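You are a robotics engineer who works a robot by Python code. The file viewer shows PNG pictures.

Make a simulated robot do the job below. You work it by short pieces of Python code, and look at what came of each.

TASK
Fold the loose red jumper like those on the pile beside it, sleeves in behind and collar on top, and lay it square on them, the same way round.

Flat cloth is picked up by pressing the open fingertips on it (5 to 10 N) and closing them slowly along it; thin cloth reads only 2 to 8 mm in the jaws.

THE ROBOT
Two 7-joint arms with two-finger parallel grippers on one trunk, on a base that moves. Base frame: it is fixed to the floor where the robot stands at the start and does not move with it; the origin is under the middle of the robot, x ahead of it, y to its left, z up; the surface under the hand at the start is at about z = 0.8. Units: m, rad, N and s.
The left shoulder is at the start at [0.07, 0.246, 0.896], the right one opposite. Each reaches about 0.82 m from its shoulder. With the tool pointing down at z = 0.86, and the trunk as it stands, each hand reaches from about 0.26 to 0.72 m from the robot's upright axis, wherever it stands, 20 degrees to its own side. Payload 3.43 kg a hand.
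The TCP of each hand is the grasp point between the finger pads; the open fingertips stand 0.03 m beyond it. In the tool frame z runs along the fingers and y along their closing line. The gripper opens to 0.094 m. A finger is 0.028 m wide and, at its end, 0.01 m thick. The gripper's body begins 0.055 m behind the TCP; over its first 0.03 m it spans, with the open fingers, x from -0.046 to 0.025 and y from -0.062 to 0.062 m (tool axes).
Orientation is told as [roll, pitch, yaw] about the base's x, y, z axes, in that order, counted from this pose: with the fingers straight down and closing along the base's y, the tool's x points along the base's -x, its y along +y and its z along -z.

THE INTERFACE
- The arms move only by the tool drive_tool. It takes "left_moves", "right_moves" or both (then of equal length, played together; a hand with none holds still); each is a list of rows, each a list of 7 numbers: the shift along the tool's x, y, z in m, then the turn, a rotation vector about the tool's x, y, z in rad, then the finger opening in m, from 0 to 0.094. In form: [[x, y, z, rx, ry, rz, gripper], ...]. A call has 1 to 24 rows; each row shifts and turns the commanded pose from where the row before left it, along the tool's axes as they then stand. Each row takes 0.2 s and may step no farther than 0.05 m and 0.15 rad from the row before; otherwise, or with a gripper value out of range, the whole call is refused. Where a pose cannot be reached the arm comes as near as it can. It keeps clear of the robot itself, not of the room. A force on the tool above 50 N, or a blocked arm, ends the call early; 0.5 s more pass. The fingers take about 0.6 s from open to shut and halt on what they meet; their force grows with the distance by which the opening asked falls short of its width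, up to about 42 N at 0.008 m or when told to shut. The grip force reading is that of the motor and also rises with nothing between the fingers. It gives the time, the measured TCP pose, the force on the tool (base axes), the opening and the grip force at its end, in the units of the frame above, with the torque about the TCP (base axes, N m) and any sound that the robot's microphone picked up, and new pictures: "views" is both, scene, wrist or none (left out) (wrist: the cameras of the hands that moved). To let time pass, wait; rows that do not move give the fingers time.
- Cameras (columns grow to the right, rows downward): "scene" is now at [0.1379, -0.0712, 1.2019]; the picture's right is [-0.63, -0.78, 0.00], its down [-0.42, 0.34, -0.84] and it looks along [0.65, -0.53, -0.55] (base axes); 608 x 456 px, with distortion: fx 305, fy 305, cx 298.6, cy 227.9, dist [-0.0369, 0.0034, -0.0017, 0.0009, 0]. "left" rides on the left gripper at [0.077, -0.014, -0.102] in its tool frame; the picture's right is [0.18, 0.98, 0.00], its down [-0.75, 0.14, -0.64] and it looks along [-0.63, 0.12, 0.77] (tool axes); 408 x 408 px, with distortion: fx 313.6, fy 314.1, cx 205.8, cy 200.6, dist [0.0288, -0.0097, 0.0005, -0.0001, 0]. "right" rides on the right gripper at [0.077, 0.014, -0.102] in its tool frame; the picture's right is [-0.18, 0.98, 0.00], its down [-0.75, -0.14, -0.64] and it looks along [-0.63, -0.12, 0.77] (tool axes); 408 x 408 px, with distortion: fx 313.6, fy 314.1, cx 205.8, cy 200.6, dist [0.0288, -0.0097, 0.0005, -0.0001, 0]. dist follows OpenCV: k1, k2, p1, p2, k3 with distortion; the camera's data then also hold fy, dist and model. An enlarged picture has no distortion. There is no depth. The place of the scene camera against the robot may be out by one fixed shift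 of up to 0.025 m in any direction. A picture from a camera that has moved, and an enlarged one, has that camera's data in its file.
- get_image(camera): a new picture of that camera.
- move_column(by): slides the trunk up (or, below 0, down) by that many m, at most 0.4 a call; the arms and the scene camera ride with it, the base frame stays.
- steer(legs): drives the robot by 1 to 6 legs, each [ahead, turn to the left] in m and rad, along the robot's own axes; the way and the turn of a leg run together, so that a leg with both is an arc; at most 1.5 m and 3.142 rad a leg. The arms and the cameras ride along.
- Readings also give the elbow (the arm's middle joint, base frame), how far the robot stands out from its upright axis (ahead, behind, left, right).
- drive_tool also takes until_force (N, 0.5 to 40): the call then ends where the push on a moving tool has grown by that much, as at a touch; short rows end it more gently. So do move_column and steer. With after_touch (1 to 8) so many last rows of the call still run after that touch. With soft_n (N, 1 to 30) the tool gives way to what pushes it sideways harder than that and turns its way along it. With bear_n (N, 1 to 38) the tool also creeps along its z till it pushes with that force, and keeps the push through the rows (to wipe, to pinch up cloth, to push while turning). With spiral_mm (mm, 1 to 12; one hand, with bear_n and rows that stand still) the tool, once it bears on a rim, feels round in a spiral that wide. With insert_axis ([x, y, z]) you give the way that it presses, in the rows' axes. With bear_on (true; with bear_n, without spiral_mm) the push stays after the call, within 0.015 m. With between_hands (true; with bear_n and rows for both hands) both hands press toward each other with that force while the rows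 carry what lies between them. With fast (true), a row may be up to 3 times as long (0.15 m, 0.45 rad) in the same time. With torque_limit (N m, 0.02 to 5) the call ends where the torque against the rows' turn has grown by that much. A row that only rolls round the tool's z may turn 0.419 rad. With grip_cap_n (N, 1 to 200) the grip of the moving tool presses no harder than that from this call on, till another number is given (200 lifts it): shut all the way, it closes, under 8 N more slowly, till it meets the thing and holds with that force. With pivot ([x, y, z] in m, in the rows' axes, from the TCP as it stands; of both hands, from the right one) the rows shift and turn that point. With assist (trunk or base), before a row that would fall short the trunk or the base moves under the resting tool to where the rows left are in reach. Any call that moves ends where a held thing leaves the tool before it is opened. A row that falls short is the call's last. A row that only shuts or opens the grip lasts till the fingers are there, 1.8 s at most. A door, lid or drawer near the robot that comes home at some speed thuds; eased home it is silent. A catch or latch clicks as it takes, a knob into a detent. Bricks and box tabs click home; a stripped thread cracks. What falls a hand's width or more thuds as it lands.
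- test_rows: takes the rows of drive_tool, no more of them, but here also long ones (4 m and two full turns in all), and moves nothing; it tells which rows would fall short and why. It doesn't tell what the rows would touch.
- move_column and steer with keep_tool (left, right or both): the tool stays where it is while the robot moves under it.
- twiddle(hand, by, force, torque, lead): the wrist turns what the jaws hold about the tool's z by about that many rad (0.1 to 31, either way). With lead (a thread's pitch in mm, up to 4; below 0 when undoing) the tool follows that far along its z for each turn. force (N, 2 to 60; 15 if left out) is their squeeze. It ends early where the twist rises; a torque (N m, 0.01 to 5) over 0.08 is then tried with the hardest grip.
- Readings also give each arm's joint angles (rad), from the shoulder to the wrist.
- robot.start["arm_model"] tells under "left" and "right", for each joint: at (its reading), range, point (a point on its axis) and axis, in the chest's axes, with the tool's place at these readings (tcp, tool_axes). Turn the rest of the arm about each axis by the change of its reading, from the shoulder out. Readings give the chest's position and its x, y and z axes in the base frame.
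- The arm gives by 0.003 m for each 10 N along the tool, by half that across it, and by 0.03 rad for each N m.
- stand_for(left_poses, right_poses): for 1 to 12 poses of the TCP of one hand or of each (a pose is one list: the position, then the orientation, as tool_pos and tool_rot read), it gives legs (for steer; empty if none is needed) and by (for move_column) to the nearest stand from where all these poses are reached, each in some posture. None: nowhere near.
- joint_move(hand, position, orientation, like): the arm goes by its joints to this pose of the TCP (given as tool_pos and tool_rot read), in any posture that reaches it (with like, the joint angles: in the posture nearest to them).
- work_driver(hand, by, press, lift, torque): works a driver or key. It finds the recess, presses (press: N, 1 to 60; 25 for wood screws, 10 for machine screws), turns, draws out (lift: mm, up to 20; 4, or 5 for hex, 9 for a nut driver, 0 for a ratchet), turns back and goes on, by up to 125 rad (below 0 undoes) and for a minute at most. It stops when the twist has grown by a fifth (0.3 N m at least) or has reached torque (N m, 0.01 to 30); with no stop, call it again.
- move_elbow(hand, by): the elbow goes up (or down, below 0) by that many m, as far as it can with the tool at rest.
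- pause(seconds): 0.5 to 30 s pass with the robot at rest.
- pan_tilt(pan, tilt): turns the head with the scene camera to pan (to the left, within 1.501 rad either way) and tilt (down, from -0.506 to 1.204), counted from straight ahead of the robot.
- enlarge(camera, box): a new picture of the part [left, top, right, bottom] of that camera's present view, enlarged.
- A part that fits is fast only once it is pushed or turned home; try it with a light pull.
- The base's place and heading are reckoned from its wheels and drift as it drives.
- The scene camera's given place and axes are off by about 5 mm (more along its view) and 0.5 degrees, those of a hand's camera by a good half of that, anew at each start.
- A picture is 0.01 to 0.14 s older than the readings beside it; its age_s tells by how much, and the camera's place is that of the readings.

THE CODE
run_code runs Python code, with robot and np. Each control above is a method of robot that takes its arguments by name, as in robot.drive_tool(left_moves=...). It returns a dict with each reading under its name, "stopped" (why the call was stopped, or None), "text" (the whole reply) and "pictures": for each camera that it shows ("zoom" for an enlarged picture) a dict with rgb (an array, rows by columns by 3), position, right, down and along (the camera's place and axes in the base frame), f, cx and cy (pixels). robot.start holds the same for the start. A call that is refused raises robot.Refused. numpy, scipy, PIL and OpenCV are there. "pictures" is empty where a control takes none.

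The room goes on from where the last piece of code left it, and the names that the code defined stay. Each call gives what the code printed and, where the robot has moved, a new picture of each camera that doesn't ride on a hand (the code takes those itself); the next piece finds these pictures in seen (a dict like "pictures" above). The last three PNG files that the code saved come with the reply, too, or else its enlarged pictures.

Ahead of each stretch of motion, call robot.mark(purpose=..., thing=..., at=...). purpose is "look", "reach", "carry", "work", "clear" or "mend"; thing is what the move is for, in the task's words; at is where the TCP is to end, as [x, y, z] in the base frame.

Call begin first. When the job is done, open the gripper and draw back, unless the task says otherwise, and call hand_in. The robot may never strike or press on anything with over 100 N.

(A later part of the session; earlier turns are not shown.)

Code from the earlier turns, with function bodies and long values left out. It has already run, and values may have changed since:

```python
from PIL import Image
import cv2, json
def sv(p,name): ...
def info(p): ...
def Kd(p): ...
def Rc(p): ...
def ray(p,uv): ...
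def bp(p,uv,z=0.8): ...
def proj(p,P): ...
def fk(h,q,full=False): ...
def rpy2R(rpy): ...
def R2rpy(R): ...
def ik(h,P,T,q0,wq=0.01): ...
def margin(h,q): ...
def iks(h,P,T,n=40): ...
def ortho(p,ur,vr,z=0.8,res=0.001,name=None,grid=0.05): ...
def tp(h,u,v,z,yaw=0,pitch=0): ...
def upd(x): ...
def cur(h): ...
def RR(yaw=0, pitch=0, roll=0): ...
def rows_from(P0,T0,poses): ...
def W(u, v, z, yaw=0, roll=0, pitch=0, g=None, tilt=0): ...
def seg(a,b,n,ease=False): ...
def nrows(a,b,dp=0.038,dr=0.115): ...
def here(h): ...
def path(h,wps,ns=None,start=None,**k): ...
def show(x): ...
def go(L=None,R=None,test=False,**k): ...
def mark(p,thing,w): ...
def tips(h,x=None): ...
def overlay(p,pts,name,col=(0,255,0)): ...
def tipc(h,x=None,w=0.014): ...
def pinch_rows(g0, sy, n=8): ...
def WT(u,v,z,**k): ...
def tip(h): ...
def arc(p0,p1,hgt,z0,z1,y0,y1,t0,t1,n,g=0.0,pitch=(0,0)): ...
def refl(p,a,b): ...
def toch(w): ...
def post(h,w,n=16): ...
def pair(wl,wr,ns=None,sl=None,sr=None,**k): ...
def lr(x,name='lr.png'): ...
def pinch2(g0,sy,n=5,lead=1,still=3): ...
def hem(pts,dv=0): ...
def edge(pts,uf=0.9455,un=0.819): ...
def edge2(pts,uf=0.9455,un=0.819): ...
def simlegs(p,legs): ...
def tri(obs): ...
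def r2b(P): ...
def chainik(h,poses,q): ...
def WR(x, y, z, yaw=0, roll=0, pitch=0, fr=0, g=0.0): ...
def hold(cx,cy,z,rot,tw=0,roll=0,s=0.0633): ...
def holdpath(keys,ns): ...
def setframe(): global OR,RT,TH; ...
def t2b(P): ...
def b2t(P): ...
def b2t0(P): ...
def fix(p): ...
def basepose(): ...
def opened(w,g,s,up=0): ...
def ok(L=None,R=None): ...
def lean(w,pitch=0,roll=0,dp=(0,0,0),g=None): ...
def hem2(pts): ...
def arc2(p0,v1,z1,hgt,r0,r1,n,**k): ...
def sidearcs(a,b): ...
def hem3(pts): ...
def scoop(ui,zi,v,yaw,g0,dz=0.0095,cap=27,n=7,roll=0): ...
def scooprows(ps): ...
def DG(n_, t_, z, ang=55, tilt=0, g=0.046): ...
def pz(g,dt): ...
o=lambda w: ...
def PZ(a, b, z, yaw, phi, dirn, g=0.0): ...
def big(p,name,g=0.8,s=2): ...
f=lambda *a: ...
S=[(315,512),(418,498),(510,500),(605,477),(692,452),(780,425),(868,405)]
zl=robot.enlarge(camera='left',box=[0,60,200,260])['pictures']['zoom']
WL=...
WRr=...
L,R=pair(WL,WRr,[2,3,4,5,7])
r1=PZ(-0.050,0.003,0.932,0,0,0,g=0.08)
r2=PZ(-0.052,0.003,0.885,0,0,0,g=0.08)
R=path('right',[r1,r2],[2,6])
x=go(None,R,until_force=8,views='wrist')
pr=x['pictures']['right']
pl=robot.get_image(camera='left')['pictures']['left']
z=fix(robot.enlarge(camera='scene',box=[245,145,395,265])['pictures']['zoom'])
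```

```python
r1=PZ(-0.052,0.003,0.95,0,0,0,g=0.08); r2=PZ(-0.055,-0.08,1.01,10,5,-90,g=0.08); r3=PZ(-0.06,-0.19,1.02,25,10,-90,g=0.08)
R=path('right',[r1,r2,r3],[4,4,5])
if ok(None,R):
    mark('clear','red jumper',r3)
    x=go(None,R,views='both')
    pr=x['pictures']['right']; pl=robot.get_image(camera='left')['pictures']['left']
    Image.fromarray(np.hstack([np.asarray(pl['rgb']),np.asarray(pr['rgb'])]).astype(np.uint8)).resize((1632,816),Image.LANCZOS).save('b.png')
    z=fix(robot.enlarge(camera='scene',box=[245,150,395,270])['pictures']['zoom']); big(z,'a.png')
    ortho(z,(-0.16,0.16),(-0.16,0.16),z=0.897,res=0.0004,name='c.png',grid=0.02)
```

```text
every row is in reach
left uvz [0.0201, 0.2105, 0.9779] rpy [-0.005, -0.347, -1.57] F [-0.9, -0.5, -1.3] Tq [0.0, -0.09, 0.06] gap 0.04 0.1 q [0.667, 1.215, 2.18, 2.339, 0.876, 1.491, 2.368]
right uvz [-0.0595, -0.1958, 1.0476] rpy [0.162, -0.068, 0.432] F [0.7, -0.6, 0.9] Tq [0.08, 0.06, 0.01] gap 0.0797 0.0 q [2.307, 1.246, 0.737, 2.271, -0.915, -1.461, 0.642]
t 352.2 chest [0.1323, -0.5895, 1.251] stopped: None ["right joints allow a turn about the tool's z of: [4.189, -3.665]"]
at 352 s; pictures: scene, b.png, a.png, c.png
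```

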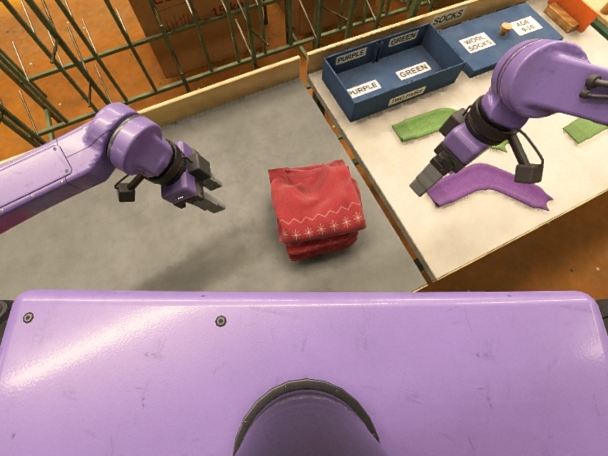

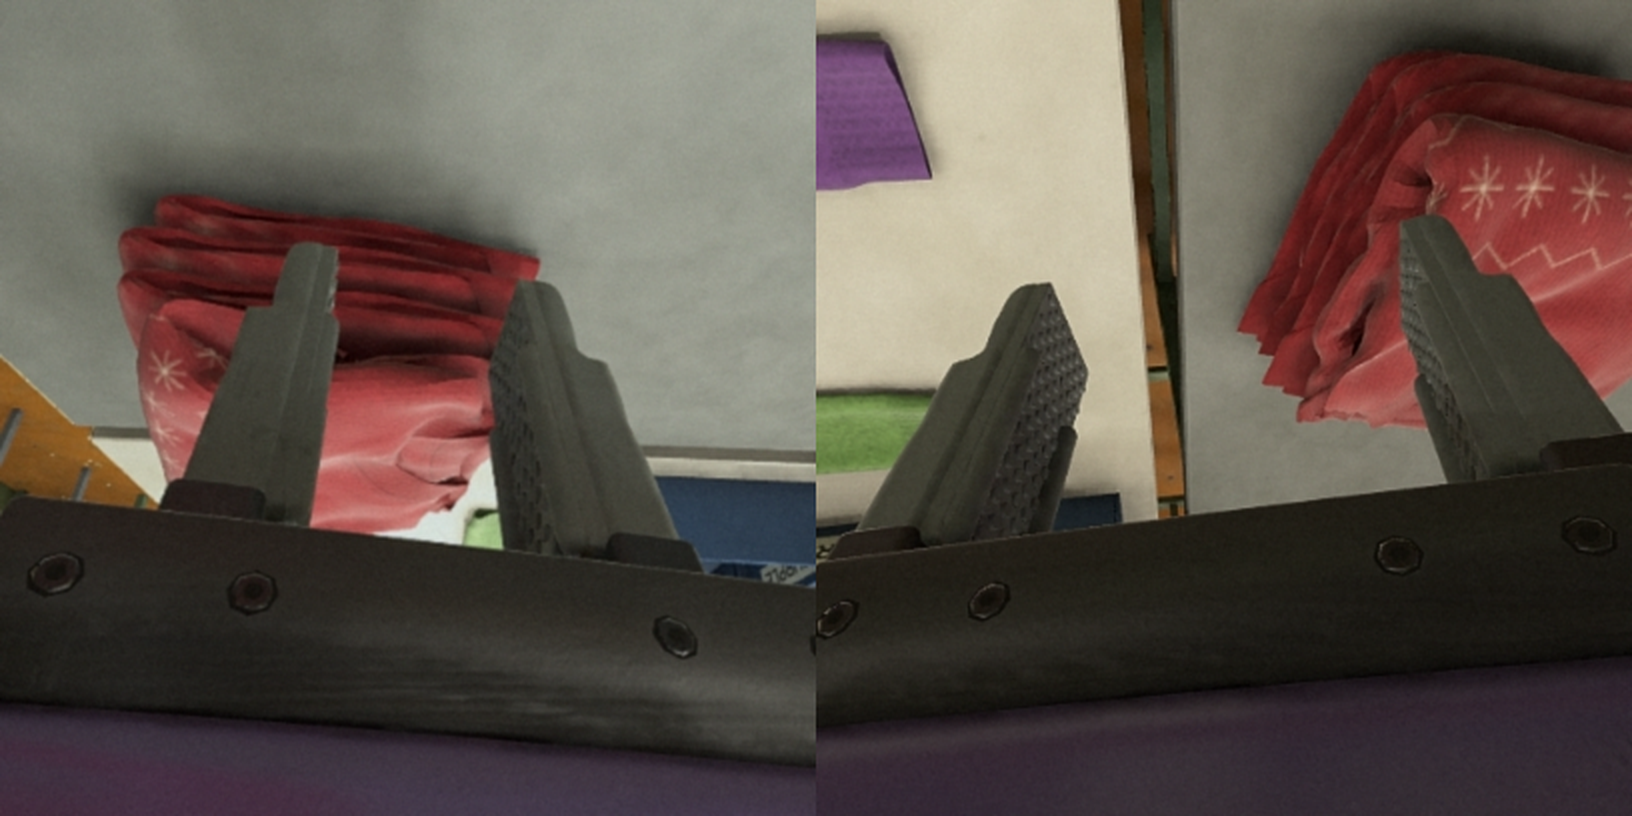

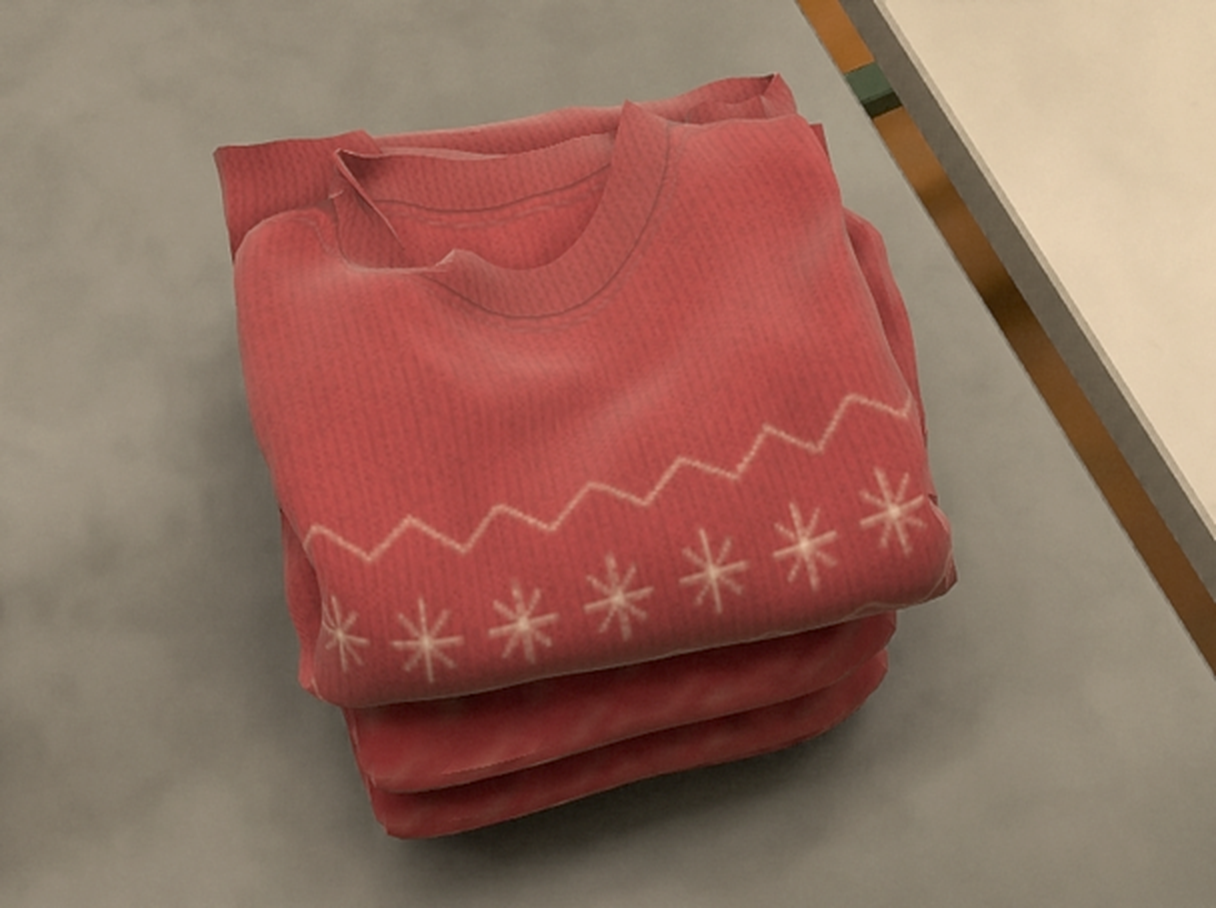

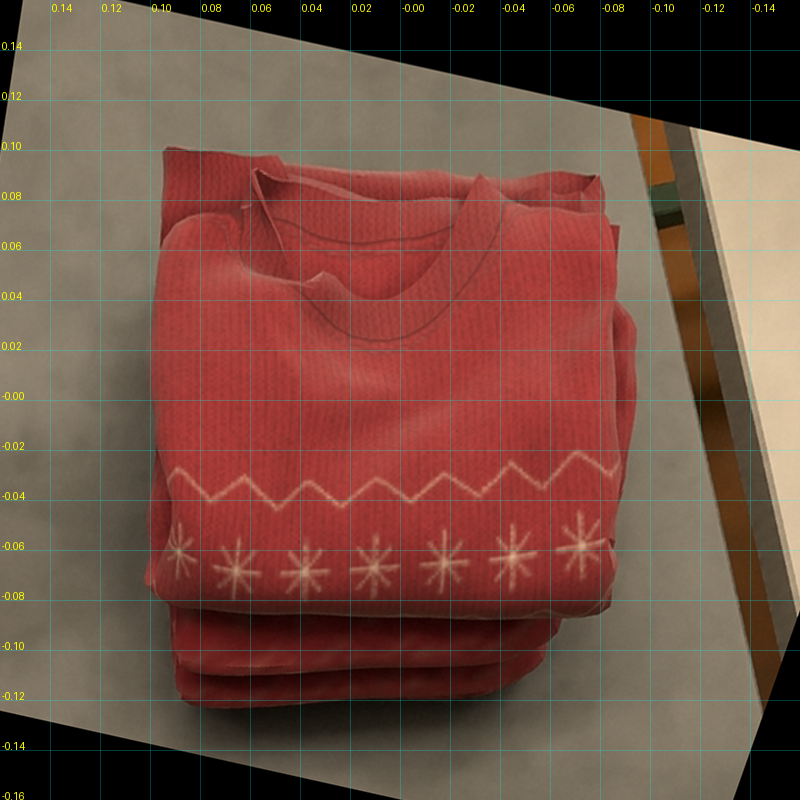

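```python
for s,q in [((893,513),(1484-816,188)),((805,545),(1535-816,188)),((712,572),(1591-816,193))]:
    print(tri([(z,f(*s)),(pr,f(*q))]))
print(tri([(z,f(340,636)),(pl,f(166,371))]))
x=upd(robot.pause(seconds=2))
z3=fix(robot.enlarge(camera='scene',box=[245,150,395,270])['pictures']['zoom']); sv(z3,'a.png')
A=cv2.cvtColor(np.asarray(z['rgb']).astype(np.uint8),cv2.COLOR_RGB2GRAY); B=cv2.cvtColor(np.asarray(z3['rgb']).astype(np.uint8),cv2.COLOR_RGB2GRAY)
fl=cv2.calcOpticalFlowFarneback(A,B,None,0.5,3,25,3,5,1.2,0); print('flow px',np.abs(fl[80:340,130:460]).mean(),np.percentile(np.abs(fl[80:340,130:460]),99))
zr=robot.enlarge(camera='right',box=[188,10,408,230])['pictures']['zoom']; big(zr,'b.png')
print(tip('left'),tip('right'),x['left_finger_gap'],x['right_finger_gap'])
```

```text
(array([-0.067, -0.066,  0.919]), [[-0.0, 0.1], [-0.0, 0.0]])
(array([-0.07 , -0.04 ,  0.916]), [[0.1, 0.4], [-0.1, 0.3]])
(array([-0.073, -0.013,  0.917]), [[0.2, 0.8], [-0.2, 0.5]])
(array([-0.065,  0.088,  0.912]), [[0.8, -3.0], [-1.8, -1.3]])
flow px 0.14074863 0.33341607
[0.01989617 0.20006132 0.94978831] [-0.05984797 -0.19061386  1.01815726] 0.04 0.0797
at 354 s; pictures: scene, a.png, b.png
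```

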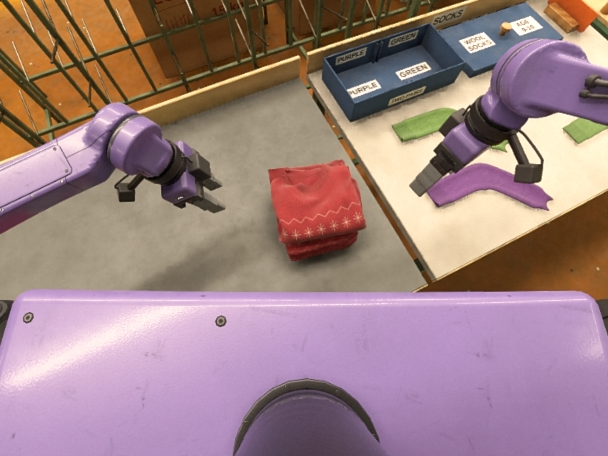

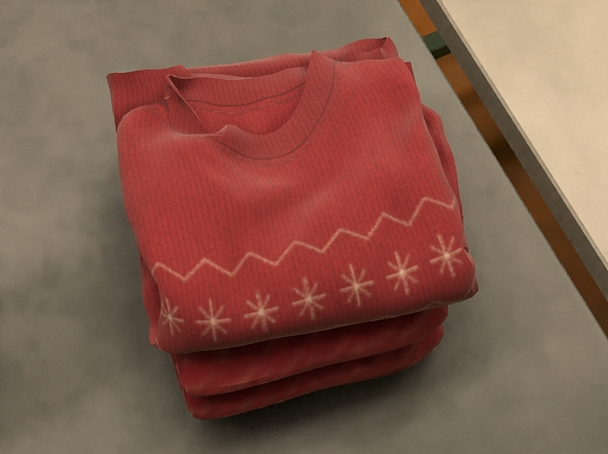

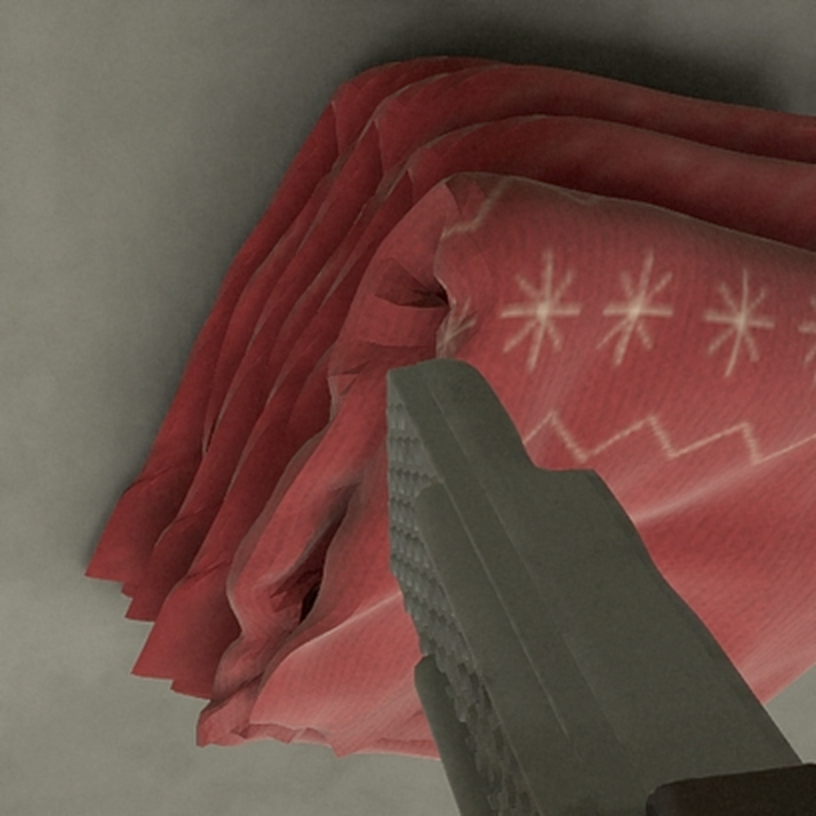

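Request:
hand_in()

```text
Handed in.
```

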